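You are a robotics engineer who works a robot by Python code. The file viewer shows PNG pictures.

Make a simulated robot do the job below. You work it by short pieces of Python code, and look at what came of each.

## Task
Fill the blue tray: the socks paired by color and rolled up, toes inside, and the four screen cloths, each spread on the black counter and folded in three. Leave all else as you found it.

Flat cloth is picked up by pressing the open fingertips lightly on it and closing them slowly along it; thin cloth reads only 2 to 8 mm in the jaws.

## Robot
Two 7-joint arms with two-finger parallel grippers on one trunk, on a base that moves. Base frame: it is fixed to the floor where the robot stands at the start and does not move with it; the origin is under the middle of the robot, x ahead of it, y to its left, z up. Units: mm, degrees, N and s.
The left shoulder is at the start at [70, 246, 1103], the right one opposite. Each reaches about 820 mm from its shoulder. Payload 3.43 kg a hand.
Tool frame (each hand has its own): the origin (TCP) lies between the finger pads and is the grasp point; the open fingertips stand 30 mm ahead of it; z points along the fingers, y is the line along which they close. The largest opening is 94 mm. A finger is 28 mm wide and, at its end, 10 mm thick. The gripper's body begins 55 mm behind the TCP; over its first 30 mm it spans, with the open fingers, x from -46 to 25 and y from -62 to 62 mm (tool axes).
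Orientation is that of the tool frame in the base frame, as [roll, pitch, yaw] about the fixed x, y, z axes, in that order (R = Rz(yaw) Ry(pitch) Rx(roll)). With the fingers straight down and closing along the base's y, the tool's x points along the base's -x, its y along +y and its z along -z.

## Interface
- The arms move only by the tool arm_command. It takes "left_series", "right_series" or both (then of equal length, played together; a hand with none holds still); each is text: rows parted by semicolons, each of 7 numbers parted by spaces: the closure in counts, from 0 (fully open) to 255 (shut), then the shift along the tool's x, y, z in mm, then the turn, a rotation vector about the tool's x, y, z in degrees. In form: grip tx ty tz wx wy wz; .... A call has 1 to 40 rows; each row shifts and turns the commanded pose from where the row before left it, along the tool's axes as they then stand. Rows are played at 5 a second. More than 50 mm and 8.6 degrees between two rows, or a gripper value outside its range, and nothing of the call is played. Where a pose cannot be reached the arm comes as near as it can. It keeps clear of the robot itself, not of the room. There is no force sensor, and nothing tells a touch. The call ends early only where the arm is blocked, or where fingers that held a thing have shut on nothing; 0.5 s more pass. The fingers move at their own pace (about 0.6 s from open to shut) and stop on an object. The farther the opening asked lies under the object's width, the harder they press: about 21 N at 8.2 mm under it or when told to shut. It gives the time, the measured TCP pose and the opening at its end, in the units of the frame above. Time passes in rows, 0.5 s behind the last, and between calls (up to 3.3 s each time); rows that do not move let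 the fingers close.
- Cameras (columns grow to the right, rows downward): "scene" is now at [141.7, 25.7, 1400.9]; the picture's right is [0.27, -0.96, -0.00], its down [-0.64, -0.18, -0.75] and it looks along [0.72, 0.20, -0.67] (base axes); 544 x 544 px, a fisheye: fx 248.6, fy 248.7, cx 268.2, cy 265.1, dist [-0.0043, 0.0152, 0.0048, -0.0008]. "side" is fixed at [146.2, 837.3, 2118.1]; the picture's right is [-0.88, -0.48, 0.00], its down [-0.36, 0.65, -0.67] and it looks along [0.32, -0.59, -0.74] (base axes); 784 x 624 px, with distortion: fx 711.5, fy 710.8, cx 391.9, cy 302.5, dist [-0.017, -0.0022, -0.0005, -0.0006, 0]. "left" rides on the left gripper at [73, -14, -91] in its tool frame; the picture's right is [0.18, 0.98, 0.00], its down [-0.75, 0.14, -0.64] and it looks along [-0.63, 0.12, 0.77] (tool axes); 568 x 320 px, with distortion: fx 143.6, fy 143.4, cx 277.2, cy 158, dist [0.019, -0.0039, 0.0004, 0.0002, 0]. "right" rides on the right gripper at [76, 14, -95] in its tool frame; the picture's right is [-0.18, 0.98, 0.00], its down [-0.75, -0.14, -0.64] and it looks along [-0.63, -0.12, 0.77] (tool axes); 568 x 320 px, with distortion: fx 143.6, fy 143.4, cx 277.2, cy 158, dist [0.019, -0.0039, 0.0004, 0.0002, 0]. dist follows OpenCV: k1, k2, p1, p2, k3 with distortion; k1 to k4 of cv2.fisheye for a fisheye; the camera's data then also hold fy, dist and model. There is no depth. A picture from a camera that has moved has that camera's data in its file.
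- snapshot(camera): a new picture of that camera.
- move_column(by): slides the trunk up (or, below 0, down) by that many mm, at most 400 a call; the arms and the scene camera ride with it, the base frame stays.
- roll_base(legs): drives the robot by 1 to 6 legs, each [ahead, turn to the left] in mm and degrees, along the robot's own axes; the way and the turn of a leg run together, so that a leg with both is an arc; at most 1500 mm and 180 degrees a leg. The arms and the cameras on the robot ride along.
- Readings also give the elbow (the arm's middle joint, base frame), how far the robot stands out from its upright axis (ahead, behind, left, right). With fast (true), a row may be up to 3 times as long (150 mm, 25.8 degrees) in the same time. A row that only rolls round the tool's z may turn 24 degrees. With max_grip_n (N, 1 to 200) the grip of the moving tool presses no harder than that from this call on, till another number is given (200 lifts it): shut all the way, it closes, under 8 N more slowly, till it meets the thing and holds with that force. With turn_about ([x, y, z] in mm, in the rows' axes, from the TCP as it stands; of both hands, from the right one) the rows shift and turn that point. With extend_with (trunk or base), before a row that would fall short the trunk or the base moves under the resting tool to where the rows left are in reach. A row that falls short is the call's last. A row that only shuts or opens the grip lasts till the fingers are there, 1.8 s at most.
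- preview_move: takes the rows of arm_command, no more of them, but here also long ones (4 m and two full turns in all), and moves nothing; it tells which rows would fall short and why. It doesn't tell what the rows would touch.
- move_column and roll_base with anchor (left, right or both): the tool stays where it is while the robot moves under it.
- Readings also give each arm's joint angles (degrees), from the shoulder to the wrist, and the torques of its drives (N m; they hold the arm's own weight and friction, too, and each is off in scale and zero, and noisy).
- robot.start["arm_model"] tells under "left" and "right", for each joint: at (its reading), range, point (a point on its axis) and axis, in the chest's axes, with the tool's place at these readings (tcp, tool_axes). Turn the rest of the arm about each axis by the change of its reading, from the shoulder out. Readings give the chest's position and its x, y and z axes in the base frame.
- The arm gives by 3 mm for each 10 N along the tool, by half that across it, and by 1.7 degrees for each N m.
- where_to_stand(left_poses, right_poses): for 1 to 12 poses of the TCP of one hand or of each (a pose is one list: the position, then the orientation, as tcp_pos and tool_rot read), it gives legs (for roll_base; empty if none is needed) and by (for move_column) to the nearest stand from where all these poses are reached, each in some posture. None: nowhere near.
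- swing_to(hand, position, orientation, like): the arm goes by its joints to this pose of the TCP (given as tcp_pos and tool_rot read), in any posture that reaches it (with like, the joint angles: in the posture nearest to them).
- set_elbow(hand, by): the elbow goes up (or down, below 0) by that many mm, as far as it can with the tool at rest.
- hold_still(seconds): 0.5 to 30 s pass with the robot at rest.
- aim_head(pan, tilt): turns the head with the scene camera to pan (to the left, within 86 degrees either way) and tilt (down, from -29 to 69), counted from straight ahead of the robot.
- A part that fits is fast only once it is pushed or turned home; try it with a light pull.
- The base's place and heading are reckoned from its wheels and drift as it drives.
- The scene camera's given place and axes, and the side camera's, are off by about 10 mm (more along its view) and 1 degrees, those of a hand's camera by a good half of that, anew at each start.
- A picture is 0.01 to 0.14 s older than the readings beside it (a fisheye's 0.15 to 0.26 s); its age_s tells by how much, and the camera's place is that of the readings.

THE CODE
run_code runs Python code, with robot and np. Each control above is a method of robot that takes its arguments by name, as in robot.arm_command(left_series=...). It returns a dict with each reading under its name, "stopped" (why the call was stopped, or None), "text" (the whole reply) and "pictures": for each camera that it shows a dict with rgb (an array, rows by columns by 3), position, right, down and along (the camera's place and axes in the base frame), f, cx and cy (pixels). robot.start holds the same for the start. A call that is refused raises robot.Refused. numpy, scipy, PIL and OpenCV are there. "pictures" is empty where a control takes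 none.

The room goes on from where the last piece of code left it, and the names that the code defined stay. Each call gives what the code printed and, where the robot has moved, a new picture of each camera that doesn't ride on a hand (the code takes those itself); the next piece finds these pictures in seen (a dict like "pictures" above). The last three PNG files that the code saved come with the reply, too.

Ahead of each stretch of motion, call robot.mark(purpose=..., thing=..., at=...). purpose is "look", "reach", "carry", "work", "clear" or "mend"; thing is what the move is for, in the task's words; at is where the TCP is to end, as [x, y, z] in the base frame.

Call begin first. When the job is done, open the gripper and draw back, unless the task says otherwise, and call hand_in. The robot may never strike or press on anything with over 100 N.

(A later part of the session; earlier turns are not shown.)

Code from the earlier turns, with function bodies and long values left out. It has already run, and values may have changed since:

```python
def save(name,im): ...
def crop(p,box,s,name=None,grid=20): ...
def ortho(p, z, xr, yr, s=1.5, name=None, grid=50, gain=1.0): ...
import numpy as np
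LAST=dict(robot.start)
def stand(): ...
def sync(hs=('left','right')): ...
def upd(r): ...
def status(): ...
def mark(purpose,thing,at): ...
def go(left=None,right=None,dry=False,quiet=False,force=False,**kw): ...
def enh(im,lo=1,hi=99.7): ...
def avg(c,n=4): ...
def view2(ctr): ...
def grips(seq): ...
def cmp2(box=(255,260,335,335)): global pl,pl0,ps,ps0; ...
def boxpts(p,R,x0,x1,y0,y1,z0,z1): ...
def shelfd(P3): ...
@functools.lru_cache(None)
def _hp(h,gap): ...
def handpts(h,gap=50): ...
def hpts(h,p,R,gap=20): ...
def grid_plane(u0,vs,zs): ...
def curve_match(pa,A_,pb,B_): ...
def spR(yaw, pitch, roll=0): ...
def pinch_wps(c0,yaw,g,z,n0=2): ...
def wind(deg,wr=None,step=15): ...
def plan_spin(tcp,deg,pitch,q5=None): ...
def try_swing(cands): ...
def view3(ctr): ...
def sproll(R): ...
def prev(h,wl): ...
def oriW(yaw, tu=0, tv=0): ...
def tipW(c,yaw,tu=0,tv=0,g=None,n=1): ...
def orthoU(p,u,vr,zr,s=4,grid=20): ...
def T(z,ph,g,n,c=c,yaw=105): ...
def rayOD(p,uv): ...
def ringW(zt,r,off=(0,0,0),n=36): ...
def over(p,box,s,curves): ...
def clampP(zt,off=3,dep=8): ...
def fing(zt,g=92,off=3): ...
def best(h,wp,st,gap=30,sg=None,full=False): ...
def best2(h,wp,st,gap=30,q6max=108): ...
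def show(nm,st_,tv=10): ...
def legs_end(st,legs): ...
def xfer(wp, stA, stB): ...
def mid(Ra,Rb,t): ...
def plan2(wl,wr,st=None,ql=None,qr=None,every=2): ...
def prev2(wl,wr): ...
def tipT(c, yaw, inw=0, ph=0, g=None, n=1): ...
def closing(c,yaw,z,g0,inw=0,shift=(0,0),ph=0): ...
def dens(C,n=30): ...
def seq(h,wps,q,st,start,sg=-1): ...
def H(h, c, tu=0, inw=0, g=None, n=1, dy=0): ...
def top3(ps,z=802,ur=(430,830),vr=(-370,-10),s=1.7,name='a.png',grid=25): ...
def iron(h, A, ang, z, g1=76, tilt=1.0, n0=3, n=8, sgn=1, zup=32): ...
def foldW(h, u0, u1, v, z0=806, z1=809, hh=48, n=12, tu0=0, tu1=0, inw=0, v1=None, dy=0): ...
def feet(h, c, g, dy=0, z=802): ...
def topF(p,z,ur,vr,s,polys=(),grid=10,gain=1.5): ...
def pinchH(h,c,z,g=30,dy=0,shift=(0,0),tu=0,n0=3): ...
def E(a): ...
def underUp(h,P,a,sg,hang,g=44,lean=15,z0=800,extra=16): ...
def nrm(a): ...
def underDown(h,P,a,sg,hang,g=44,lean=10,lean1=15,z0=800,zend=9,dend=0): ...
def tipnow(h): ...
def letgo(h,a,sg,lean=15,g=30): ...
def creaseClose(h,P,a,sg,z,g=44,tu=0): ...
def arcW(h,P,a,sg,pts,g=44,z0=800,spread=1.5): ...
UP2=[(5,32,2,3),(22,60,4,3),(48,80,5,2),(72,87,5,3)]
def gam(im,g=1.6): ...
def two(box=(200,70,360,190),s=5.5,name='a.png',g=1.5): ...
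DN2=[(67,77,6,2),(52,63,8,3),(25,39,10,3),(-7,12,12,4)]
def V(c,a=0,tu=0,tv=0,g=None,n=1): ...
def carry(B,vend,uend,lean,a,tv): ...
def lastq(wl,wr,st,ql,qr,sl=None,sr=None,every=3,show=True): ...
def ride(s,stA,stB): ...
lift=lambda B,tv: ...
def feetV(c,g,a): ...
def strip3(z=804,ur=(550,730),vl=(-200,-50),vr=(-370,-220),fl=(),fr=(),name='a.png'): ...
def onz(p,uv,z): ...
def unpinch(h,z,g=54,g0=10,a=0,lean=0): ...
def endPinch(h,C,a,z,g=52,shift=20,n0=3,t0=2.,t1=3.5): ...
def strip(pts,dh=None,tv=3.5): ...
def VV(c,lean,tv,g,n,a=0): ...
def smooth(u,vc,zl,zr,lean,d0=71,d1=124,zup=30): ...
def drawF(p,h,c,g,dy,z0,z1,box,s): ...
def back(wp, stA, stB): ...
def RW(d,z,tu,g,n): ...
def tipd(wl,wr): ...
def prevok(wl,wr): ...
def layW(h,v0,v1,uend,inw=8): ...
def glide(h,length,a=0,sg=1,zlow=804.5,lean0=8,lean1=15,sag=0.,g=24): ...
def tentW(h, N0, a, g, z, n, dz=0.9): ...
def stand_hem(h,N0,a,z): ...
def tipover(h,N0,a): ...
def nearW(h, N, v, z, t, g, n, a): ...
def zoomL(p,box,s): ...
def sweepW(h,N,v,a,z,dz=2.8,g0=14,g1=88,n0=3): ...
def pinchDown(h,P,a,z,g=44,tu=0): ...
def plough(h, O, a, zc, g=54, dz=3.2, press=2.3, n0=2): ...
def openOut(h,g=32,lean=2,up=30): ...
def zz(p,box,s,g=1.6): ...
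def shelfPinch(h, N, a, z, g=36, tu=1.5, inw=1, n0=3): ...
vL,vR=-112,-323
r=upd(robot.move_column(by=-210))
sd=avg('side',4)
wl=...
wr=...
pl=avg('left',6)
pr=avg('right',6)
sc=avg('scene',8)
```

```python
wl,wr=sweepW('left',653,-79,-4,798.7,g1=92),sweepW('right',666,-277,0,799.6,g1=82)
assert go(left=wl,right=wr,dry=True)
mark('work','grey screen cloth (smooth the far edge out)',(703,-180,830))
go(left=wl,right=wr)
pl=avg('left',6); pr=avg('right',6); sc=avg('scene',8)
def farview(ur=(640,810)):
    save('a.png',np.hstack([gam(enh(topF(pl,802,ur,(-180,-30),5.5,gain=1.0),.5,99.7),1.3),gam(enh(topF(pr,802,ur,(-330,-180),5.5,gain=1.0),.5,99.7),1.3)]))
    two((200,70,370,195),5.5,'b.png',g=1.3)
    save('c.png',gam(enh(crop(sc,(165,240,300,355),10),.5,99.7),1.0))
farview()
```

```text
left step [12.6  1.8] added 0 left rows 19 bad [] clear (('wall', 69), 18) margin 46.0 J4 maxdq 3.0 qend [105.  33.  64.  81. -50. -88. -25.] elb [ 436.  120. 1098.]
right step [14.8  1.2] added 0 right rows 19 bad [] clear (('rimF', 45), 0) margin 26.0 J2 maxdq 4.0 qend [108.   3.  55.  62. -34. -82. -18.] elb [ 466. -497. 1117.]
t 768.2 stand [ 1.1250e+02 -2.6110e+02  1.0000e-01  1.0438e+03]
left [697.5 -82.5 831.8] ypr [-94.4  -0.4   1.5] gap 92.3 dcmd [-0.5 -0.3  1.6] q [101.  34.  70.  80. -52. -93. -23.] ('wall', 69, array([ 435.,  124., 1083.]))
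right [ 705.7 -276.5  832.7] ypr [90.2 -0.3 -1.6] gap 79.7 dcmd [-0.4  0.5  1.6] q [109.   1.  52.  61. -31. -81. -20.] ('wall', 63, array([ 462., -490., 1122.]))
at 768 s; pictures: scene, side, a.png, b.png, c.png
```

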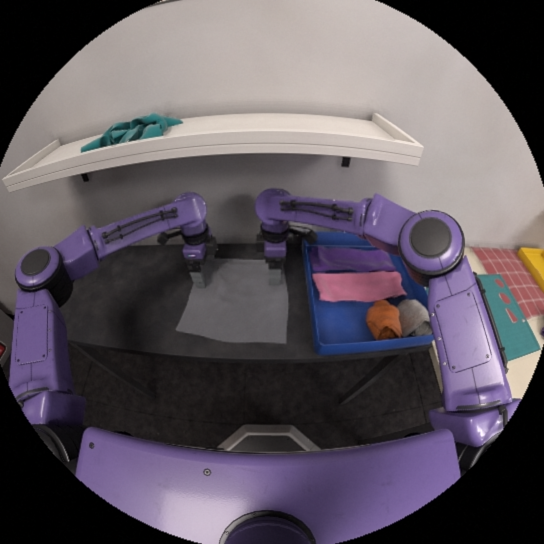

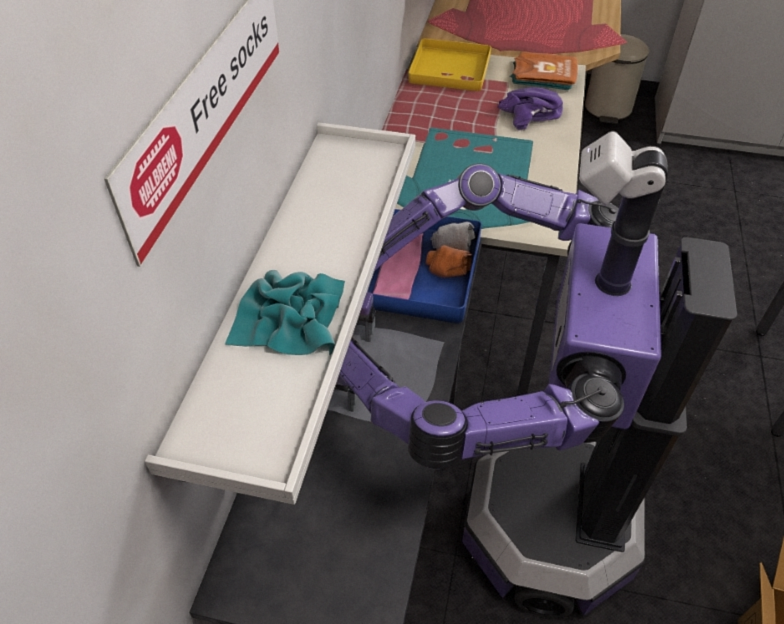

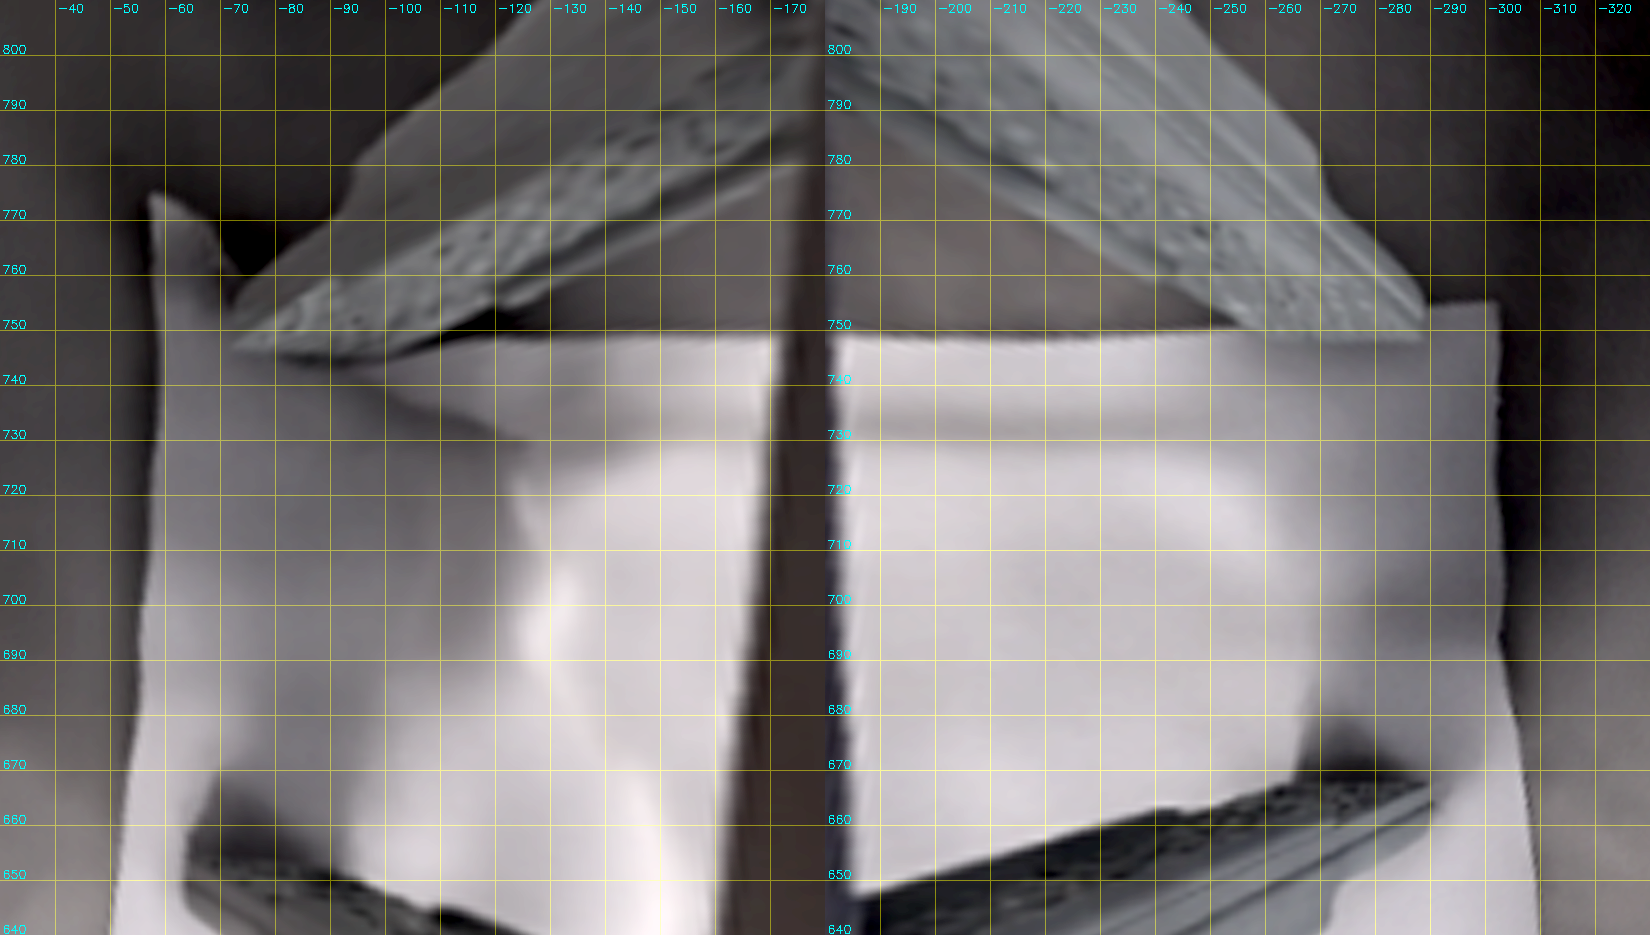

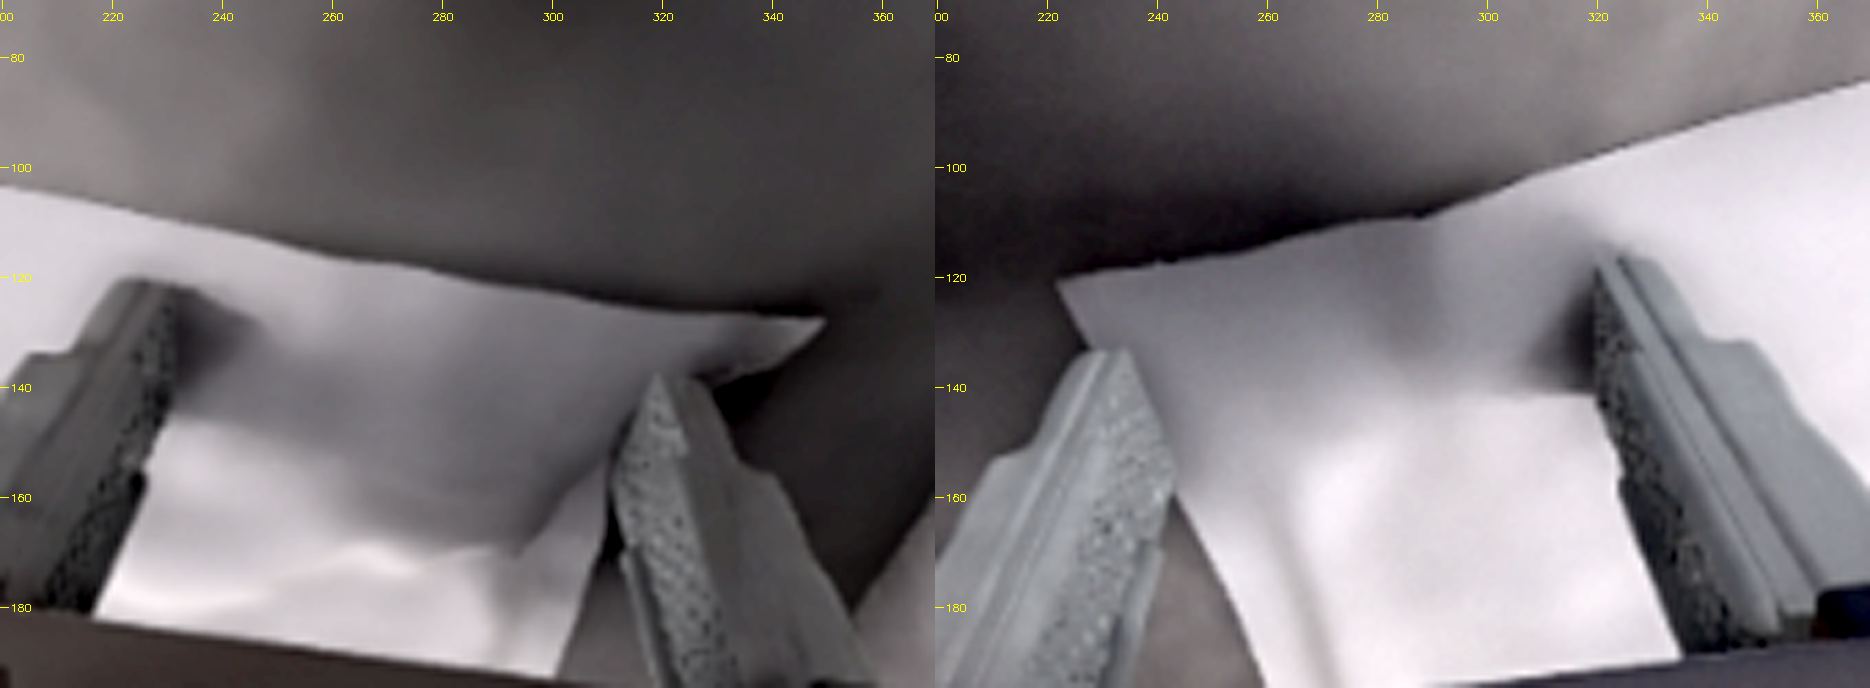

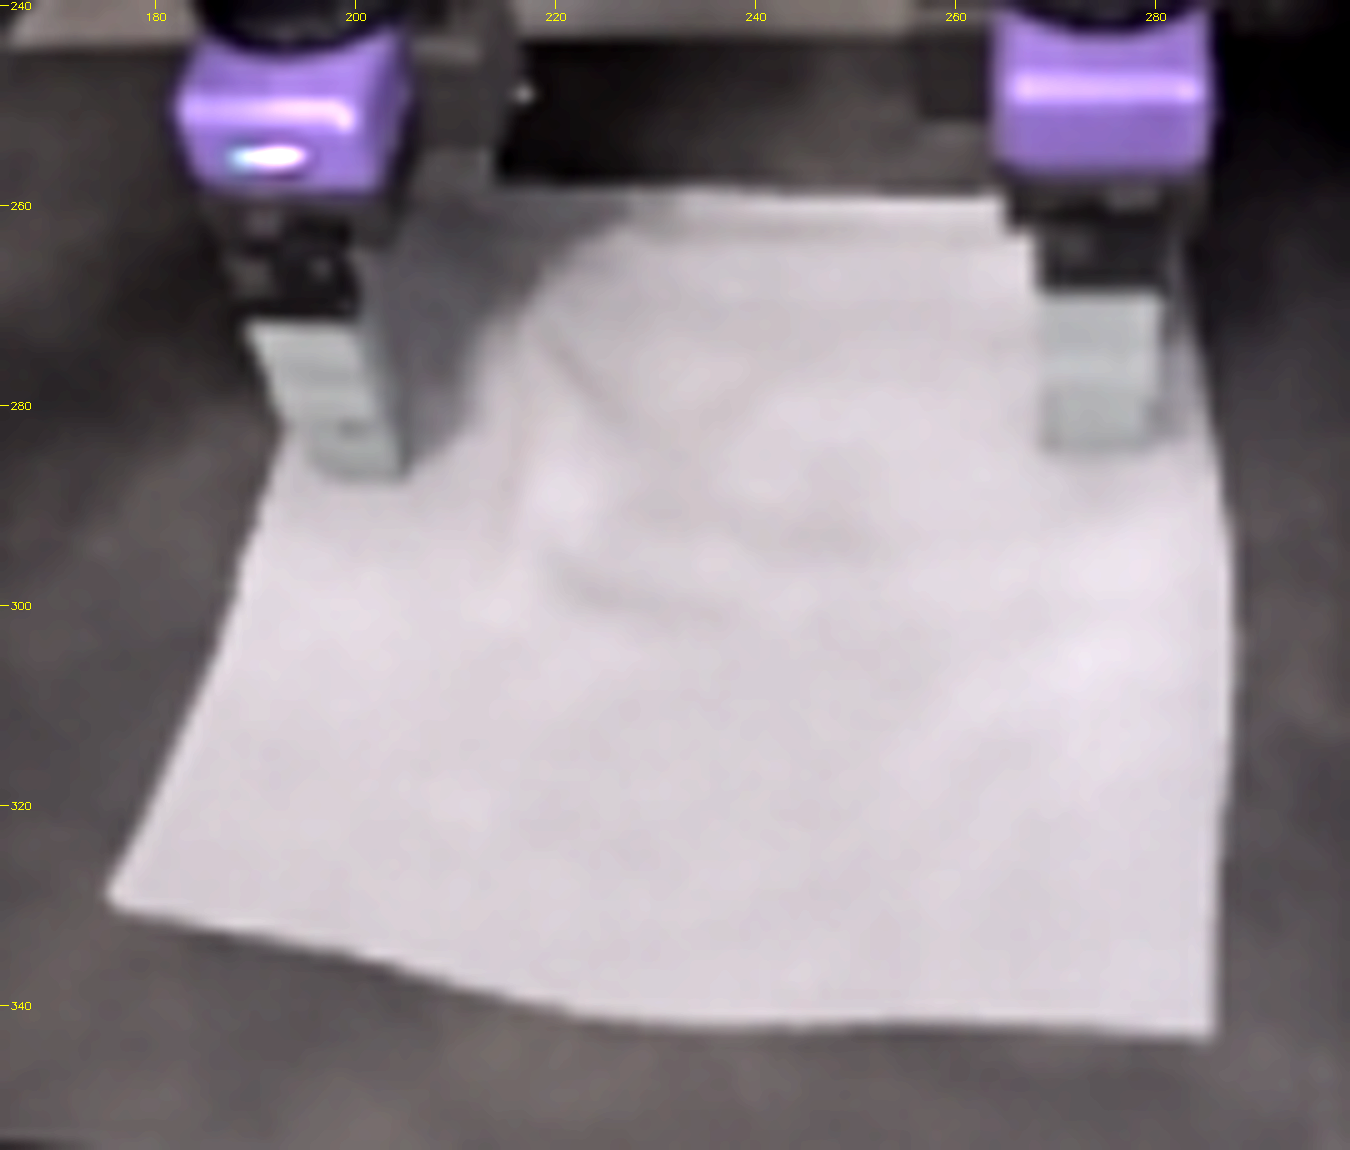

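```python
a1=-4.5; PL,PR=(585,-64),(568,-286)
tl,tr=tipnow('left'),tipnow('right')
wl=[H('left',(tl[0],tl[1],814),1.5,0,90,2,-4),H('left',(660,-76,834),1,0,66,3,a1),H('left',(*PL,822),0,0,44,5,a1)]
wr=[H('right',(tr[0],tr[1],814),1.5,0,82,2,0),H('right',(660,-280,834),1,0,62,3,-2),H('right',(*PR,822),0,0,44,5,a1)]
assert go(left=wl,right=wr,dry=True)
mark('reach','grey screen cloth (first fold line)',(576,-175,830))
go(left=wl,right=wr)
pl=avg('left');pr=avg('right');sc=avg('scene',8)
save('a.png',np.hstack([topF(pl,801,(475,640),(-150,-10),5,feet('left',PL,44,a1),gain=1.3),topF(pr,801,(475,640),(-330,-190),5,feet('right',PR,44,a1),gain=1.3)]))
save('c.png',enh(ortho(sc,801,(460,800),(-330,-10),s=2.6,grid=25),.5,99.9))
```

```text
left step [18.1  0.2] added 0 left rows 10 bad [] clear (('wall', 69), 0) margin 33.0 J4 maxdq 5.0 qend [107.  52.  71. 111. -53. -97.  -9.] elb [ 378.  195. 1092.]
right step [21.9  0.7] added 0 right rows 10 bad [] clear (('rimF', 44), 3) margin 24.0 J2 maxdq 7.0 qend [127.  12.  50. 101. -35. -69.  -1.] elb [ 424. -544. 1202.]
t 770.8 stand [ 113.8 -261.1    0.  1045. ]
left [585.9 -63.6 851.9] ypr [-94.9  -0.2   0.2] gap 43.7 dcmd [ 0.9  0.4 -0.1] q [108.  51.  68. 111. -53. -95. -10.] ('rimF', 83, array([ 379.,  195., 1099.]))
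right [ 567.9 -285.8  851.7] ypr [86.1 -0.1 -0.3] gap 43.5 dcmd [-0.1  0.2 -0.3] q [126.  12.  51. 101. -36. -69.  -0.] ('trayL', 54, array([ 426., -546., 1201.]))
at 771 s; pictures: scene, side, a.png, c.png
```

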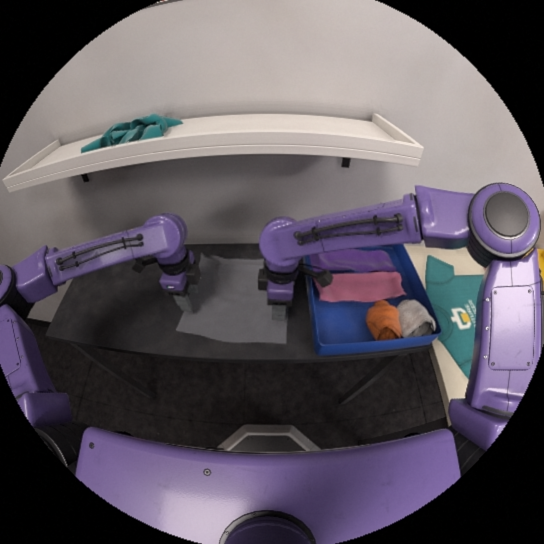

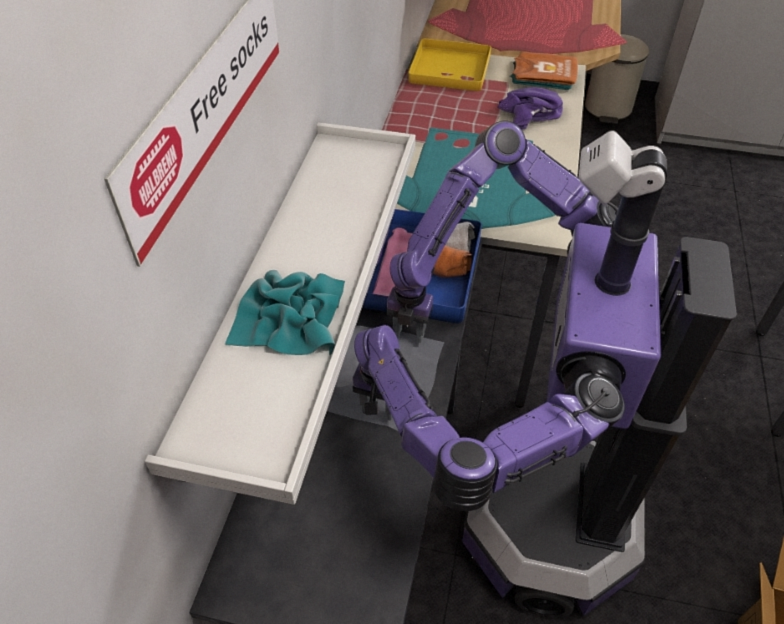

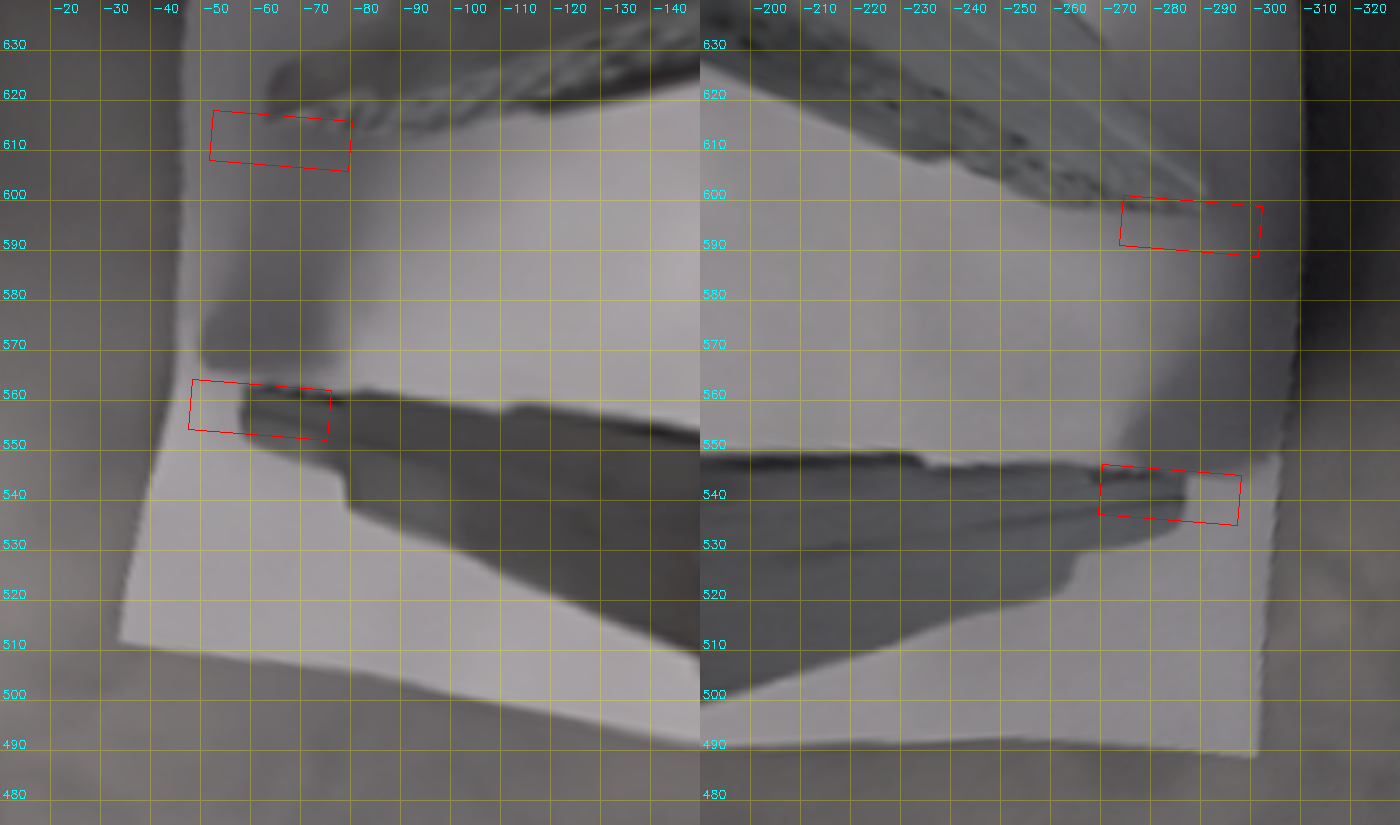

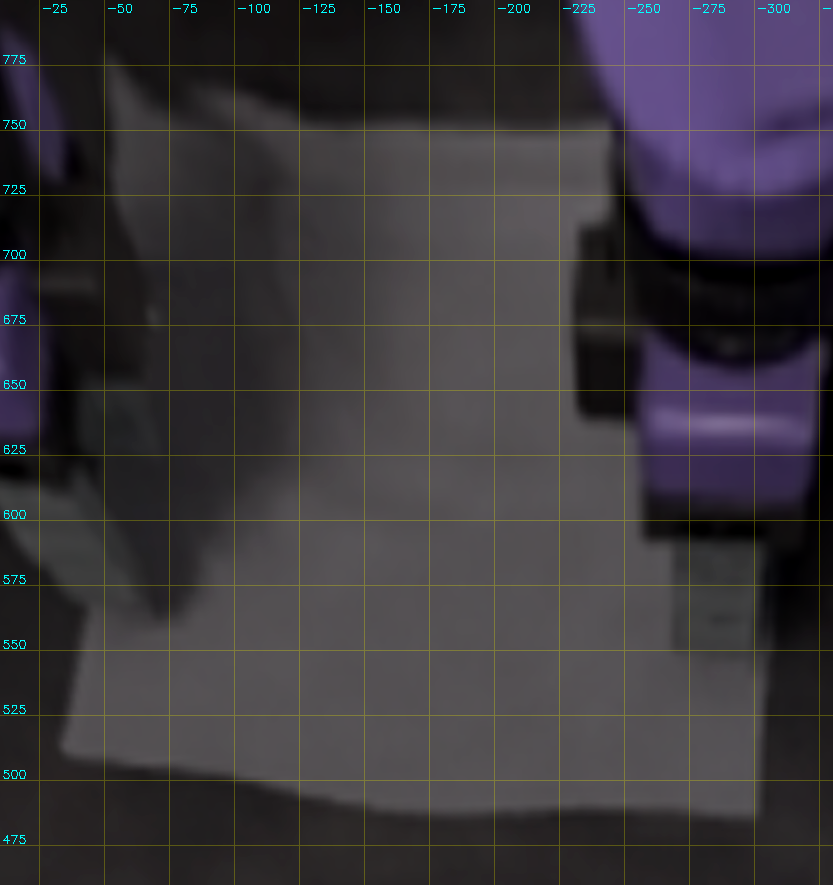

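```python
a1=-4.2; PL,PR=(589,-67),(573,-287)
wl=pinchDown('left',PL,a1,798.7)+creaseClose('left',PL,a1,1,798.7)
wr=pinchDown('right',PR,a1,799.4)+creaseClose('right',PR,a1,1,799.4)
mark('work','grey screen cloth (first fold)',(590,-177,836))
r=go(left=wl,right=wr)
gaps=lambda: [LAST[k] for k in LAST if 'opening' in k or 'gap' in k]
print([k for k in LAST]); print(gaps())
pl=avg('left');pr=avg('right')
two((200,70,360,190),5.5,'a.png',g=1.3)
```

```text
t 774.6 stand [ 113.3 -261.     0.  1045.2]
left [609.9 -68.4 830.8] ypr [-94.3  -0.5   0. ] gap 2.4 dcmd [-0.1  0.2 -0.1] q [104.  47.  69. 104. -55. -93. -12.] ('top', 82, array([ 395.,  180., 1089.]))
right [ 593.8 -288.2  831.8] ypr [85.9 -0.2 -0.3] gap 2.4 dcmd [-0.1  0.4  0.2] q [122.  11.  50.  95. -38. -69.  -3.] ('trayL', 50, array([ 439., -540., 1180.]))
['stopped', 'text', 'time', 'left_tcp_pos', 'left_tool_rot', 'left_finger_gap', 'left_joint angles', 'left_joint torques', 'left_elbow', 'right_tcp_pos', 'right_tool_rot', 'right_finger_gap', 'right_joint angles', 'right_joint torques', 'right_elbow', 'trunk travel left (down, up)', 'robot x, y, heading', 'stands out', 'chest position', 'chest axes', 'head pan, tilt', 'pictures', 'arm_model', "left joints allow a turn about the tool's z of", "right joints allow a turn about the tool's z of", 'left hand out of reach, approached as far as the arm can', 'stopped in row 14 (right hand)', 'stopped in row 3 (right hand)']
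[2.4, 2.4]
at 775 s; pictures: scene, side, a.png
```

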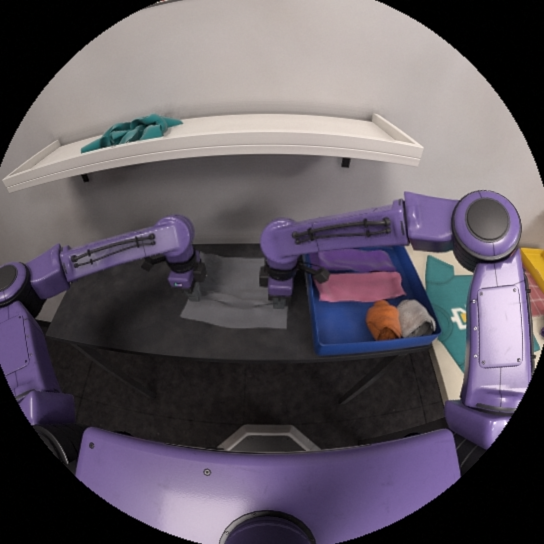

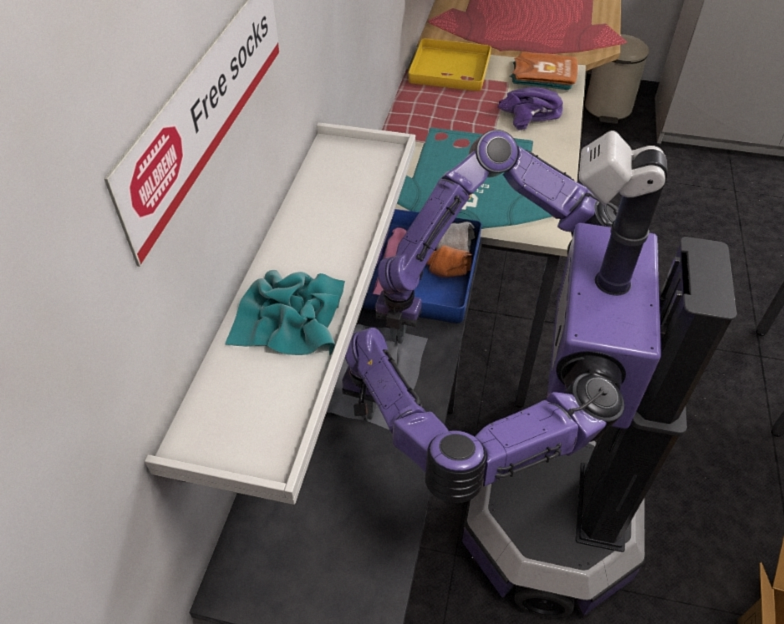

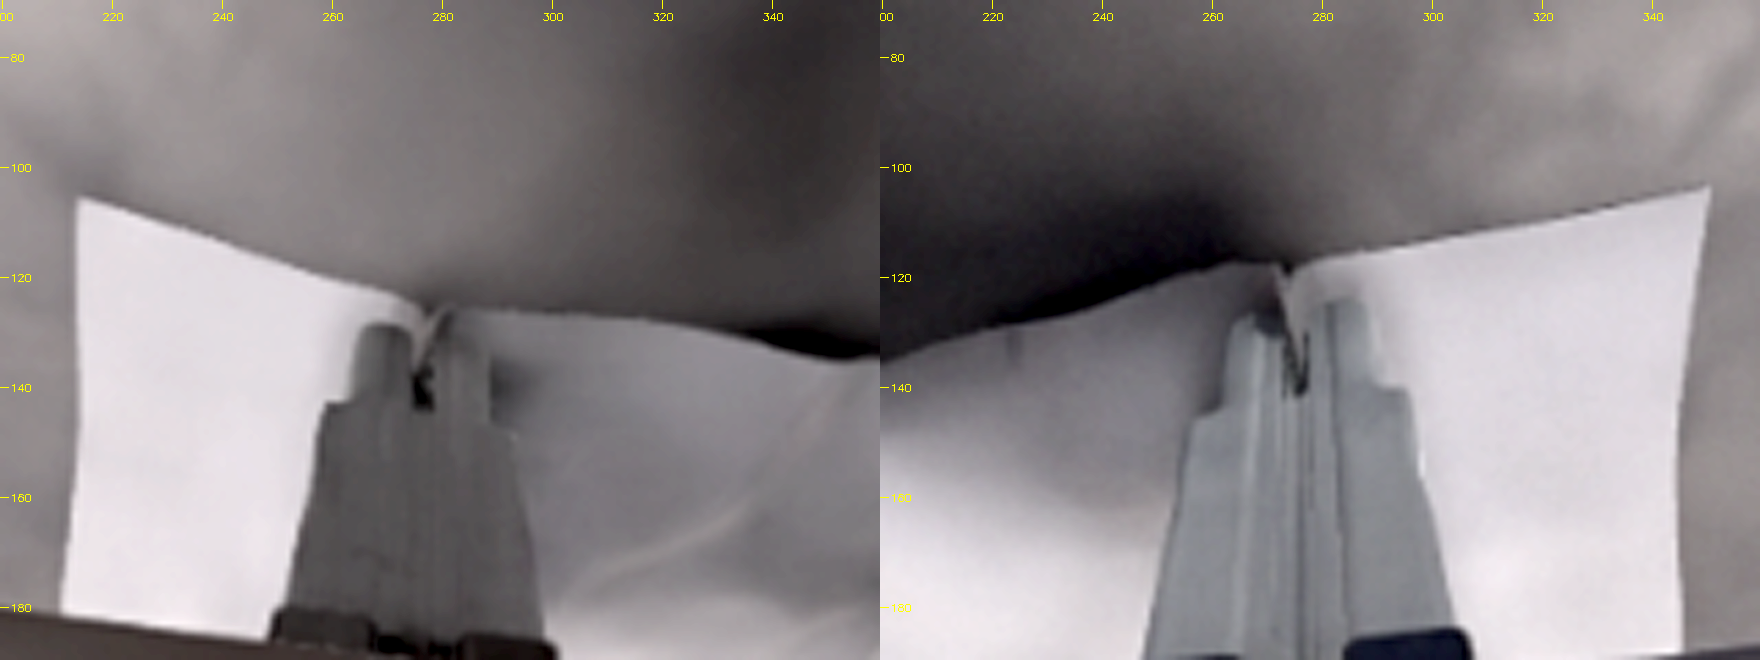

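```python
wl=underUp('left',PL,a1,1,65,lean=10)+underDown('left',PL,a1,1,65,dend=-13,zend=9.5)
wr=underUp('right',PR,a1,1,65,lean=10)+underDown('right',PR,a1,1,65,dend=-12,zend=9)
assert go(left=wl,right=wr,dry=True)
go(left=wl,right=wr)
a2=-4; QL,QR=(678,-75),(663,-284)
wl=letgo('left',a1,1)+[H('left',(635,-72,838),-1,0,44,3,a2),H('left',(*QL,824),-1.8,0,46,3,a2)]
wr=letgo('right',a1,1)+[H('right',(618,-286,838),-1,0,44,3,a2),H('right',(*QR,824),-1.8,0,46,3,a2)]
assert go(left=wl,right=wr,dry=True)
mark('reach','grey screen cloth (second fold line)',(670,-180,830))
go(left=wl,right=wr)
pl=avg('left');pr=avg('right');sc=avg('scene',8)
save('a.png',np.hstack([topF(pl,802,(550,790),(-160,-20),4.2,feet('left',QL,46,a2),gain=1.3),topF(pr,802,(550,790),(-330,-190),4.2,feet('right',QR,46,a2),gain=1.3)]))
save('c.png',enh(ortho(sc,801,(520,800),(-330,-10),s=2.8,grid=25),.5,99.9))
```

```text
left step [15.5  1.3] added 0 left rows 23 bad [] clear (('shelf', 25), 9) margin 23.0 J4 maxdq 4.0 qend [ 97.  58.  78. 121. -76. -90.  -3.] elb [ 359.  217. 1062.]
right step [15.5  1.3] added 0 right rows 23 bad [] clear (('rimF', 15), 9) margin 30.0 J2 maxdq 3.0 qend [133.   7.  45. 110. -55. -53.  11.] elb [ 408. -520. 1229.]
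t 779.9 stand [ 113.6 -261.1    0.  1044.7]
left [589.4 -67.3 838.8] ypr [-94.5  -0.5  14.6] gap 2.4 dcmd [ 0.1 -0.3  0.3] q [107.  56.  67. 121. -75. -84.  -4.] ('top', 76, array([ 362.,  211., 1089.]))
right [ 574.5 -287.1  837.9] ypr [ 86.    0.  -14.9] gap 2.4 dcmd [ 0.3 -0.  -0.1] q [133.   8.  45. 110. -56. -54.  11.] ('trayL', 53, array([ 411., -524., 1226.]))
left step [22.6  3.8] added 0 left rows 13 bad [] clear (('shelf', 64), 8) margin 24.0 J4 maxdq 7.0 qend [105.  36.  69.  84. -46. -97. -21.] elb [ 428.  133. 1099.]
right step [21.5  3.7] added 0 right rows 13 bad [] clear (('rimF', 45), 10) margin 29.0 J2 maxdq 7.0 qend [116.   6.  52.  74. -28. -82. -12.] elb [ 453. -516. 1154.]
t 783.0 stand [ 113.3 -261.     0.  1044.1]
left [678.8 -75.5 853.7] ypr [-94.3  -0.1  -1.9] gap 44.3 dcmd [-0.1 -0.4 -0.3] q [103.  36.  71.  84. -47. -99. -20.] ('rimF', 74, array([ 428.,  134., 1092.]))
right [ 664.1 -283.1  854.4] ypr [86.2 -0.   1.7] gap 44.3 dcmd [0.2 0.9 0.4] q [116.   6.  52.  74. -28. -82. -12.] ('rimF', 47, array([ 453., -516., 1153.]))
at 783 s; pictures: scene, side, a.png, c.png
```

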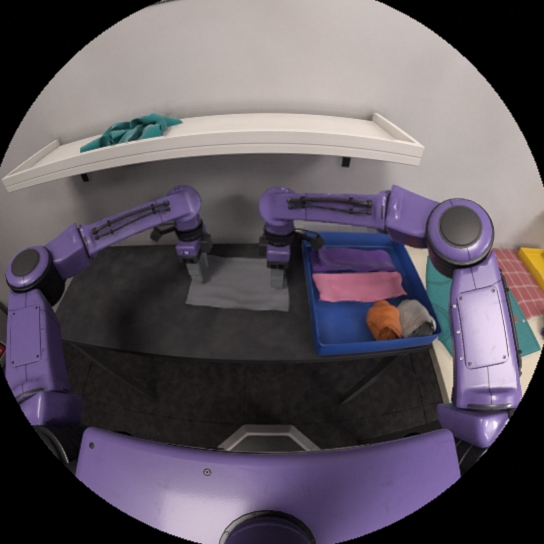

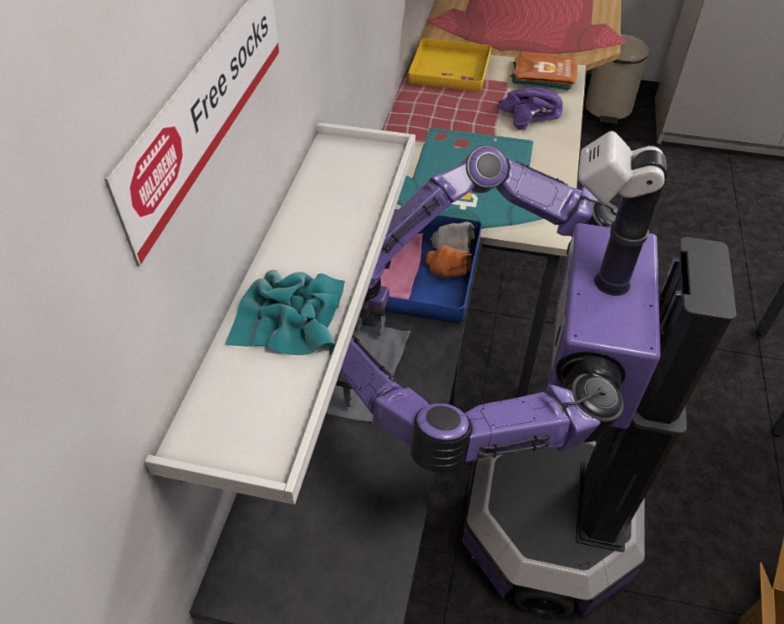

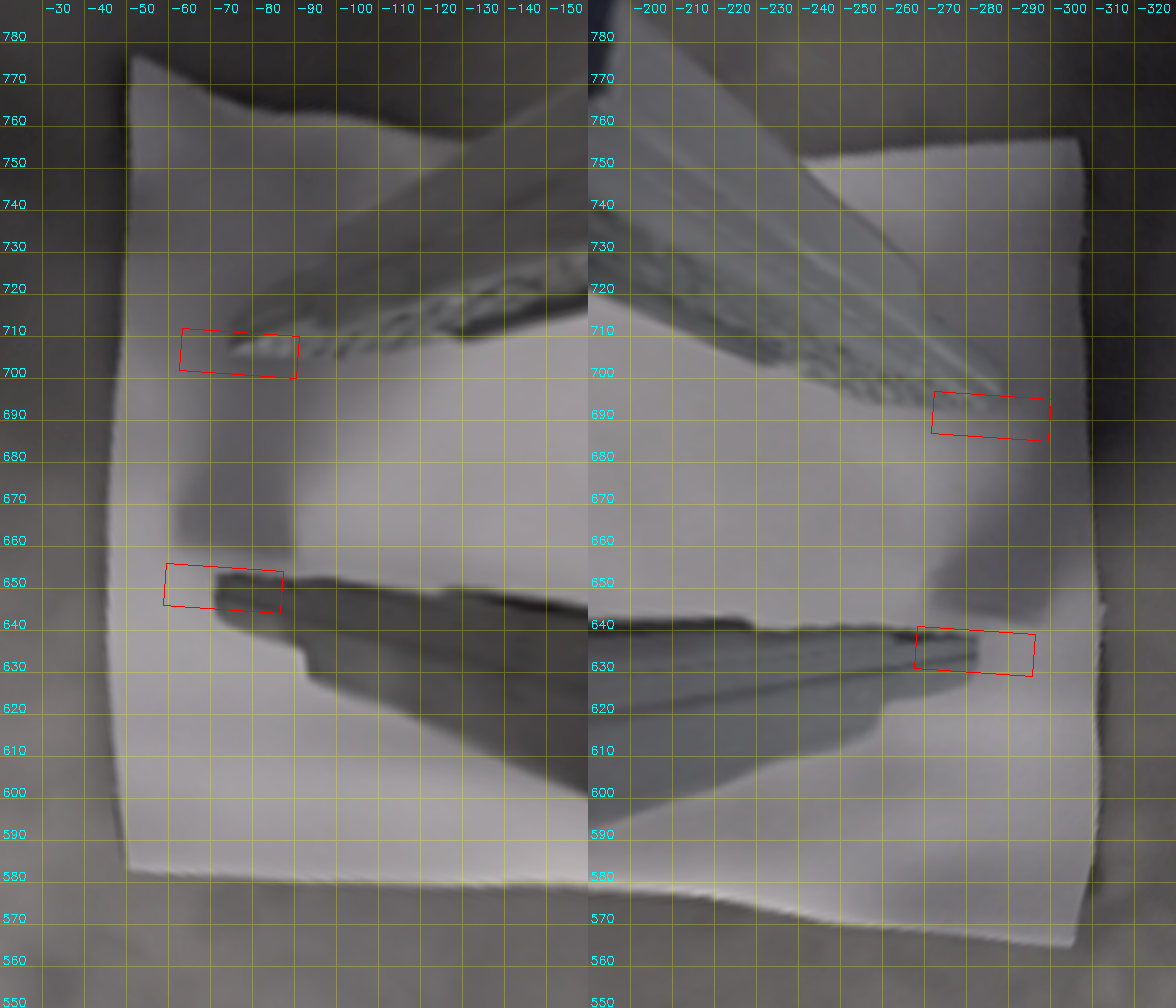

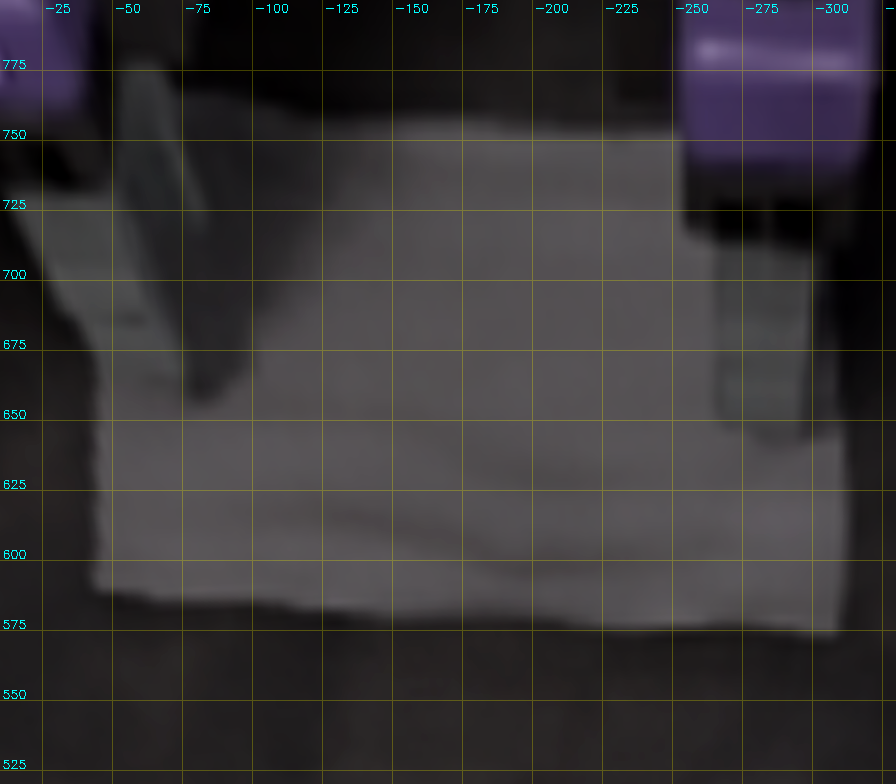

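```python
QL,QR=(678,-70),(664,-287); a2=-3.7
wl=pinchDown('left',QL,a2,799.6,46,-1.8)+creaseClose('left',QL,a2,-1,799.6,46,-1.8)
wr=pinchDown('right',QR,a2,800.2,46,-1.8)+creaseClose('right',QR,a2,-1,800.2,46,-1.8)
mark('work','grey screen cloth (second fold)',(656,-178,840))
go(left=wl,right=wr)
pl=avg('left');pr=avg('right')
two((190,70,370,190),5,'a.png',g=1.3)
print(go(left=arcW('left',QL,a2,-1,UP2+DN2,46),right=arcW('right',QR,a2,-1,UP2+DN2,46),dry=True))
```

```text
t 791.8 stand [ 1.1340e+02 -2.6100e+02  1.0000e-01  1.0441e+03]
left [657.5 -68.7 832.4] ypr [-93.9  -0.2  -1.8] gap 2.4 dcmd [ 0.5 -0.1  0.6] q [103.  40.  69.  90. -50. -95. -19.] ('top', 84, array([ 419.,  150., 1089.]))
right [ 643.7 -284.7  832.7] ypr [86.7 -0.2  1.6] gap 2.4 dcmd [0.7 1.  0.3] q [116.   7.  50.  80. -32. -76. -11.] ('trayL', 53, array([ 452., -521., 1156.]))
left step [16.7  0.7] added 0 left rows 23 bad [] clear (('rimF', 17), 10) margin 39.0 J4 maxdq 4.0 qend [  95.   34.   79.   76.  -39. -114.  -16.] elb [ 438.  125. 1063.]
right step [16.7  0.7] added 0 right rows 23 bad [] clear (('rimF', 19), 9) margin 28.0 J2 maxdq 4.0 qend [110.   5.  53.  66. -18. -92. -14.] elb [ 462. -510. 1129.]
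True
at 792 s; pictures: scene, side, a.png
```

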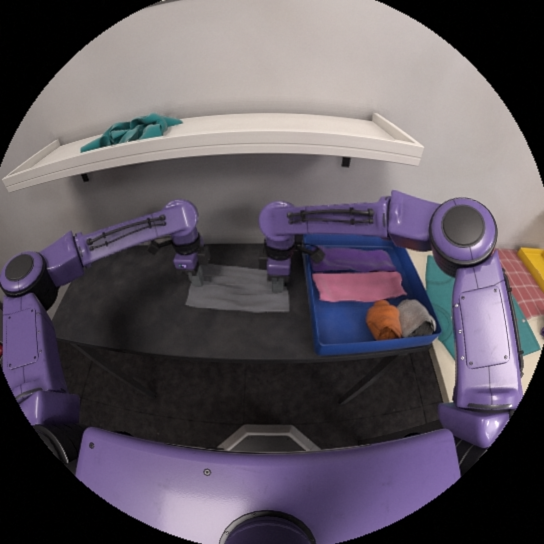

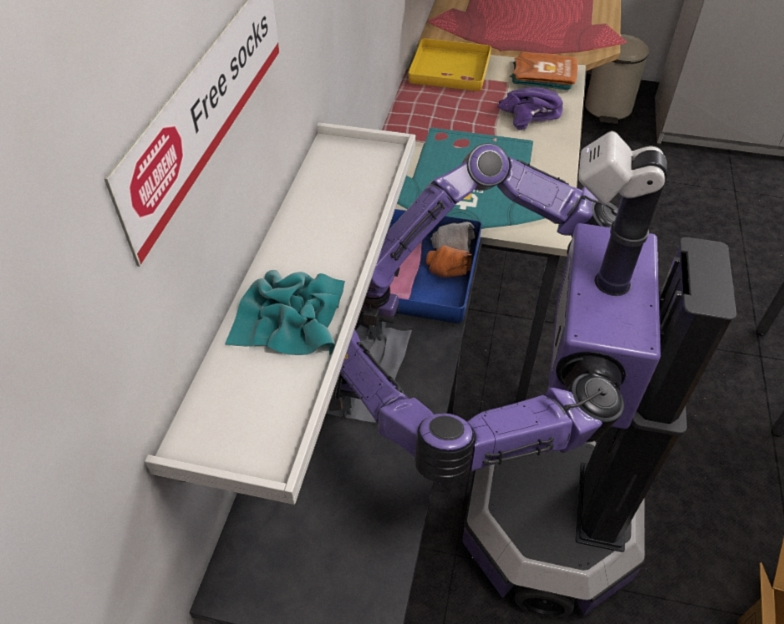

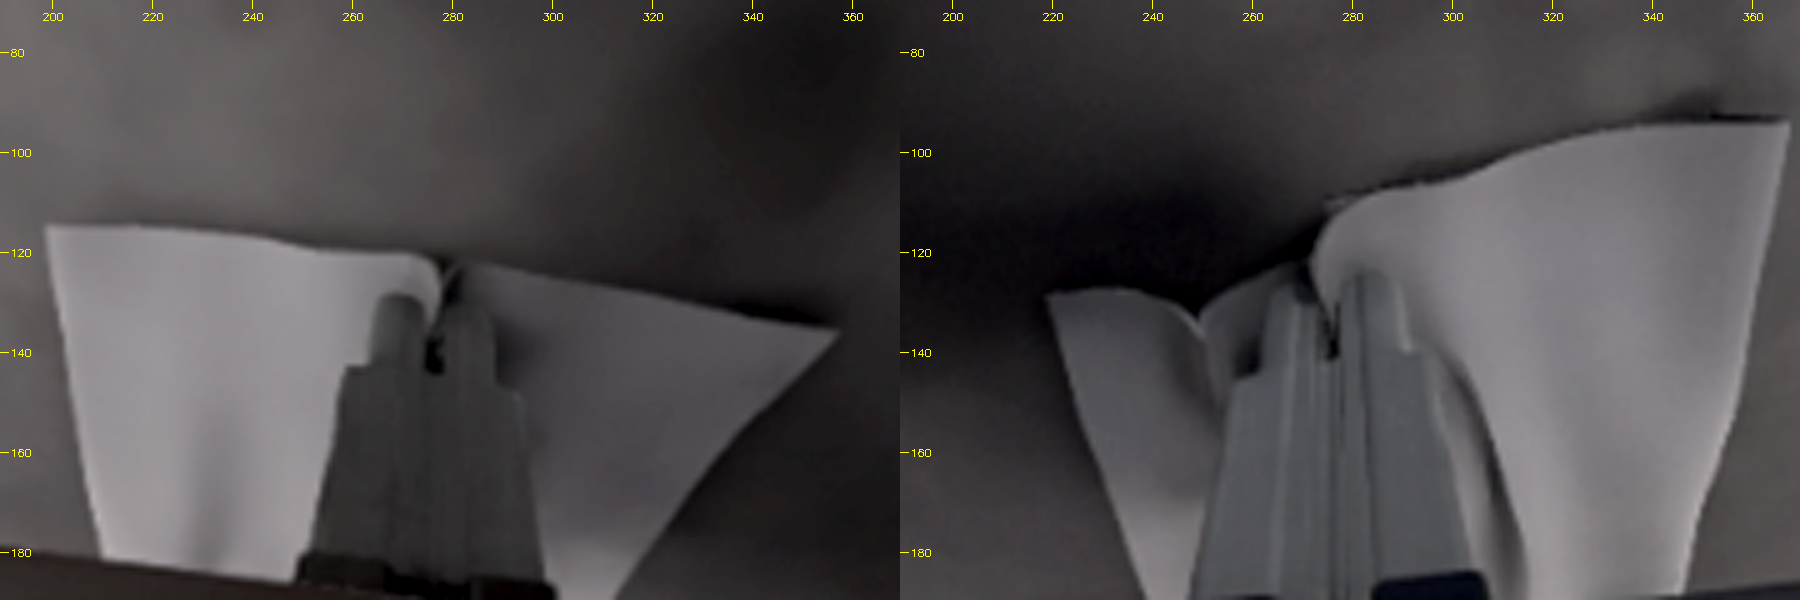

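```python
go(left=arcW('left',QL,a2,-1,UP2,46),right=arcW('right',QR,a2,-1,UP2,46))
pl=avg('left');pr=avg('right');sc=avg('scene',8)
two((200,60,360,190),5.5,'a.png',g=1.3)
save('b.png',np.hstack([topF(pl,801,(540,700),(-160,-20),5,gain=1.5),topF(pr,801,(540,700),(-330,-190),5,gain=1.5)]))
save('c.png',enh(crop(sc,(170,250,310,330),10),.5,99.9))
```

```text
t 794.6 stand [ 113.7 -261.     0.  1044.7]
left [587.3 -62.9 917.3] ypr [-94.   -0.   -4.9] gap 2.4 dcmd [ 0.4 -0.3  0.4] q [ 116.   49.   69.  105.  -36. -107.   -7.] ('rimF', 16, array([ 379.,  184., 1128.]))
right [ 572.9 -282.1  917.3] ypr [86.6  0.1  4.8] gap 2.4 dcmd [0.2 0.5 0.4] q [129.  14.  55.  95. -22. -83.  -3.] ('rimF', 18, array([ 417., -551., 1214.]))
at 795 s; pictures: scene, side, a.png, b.png, c.png
```

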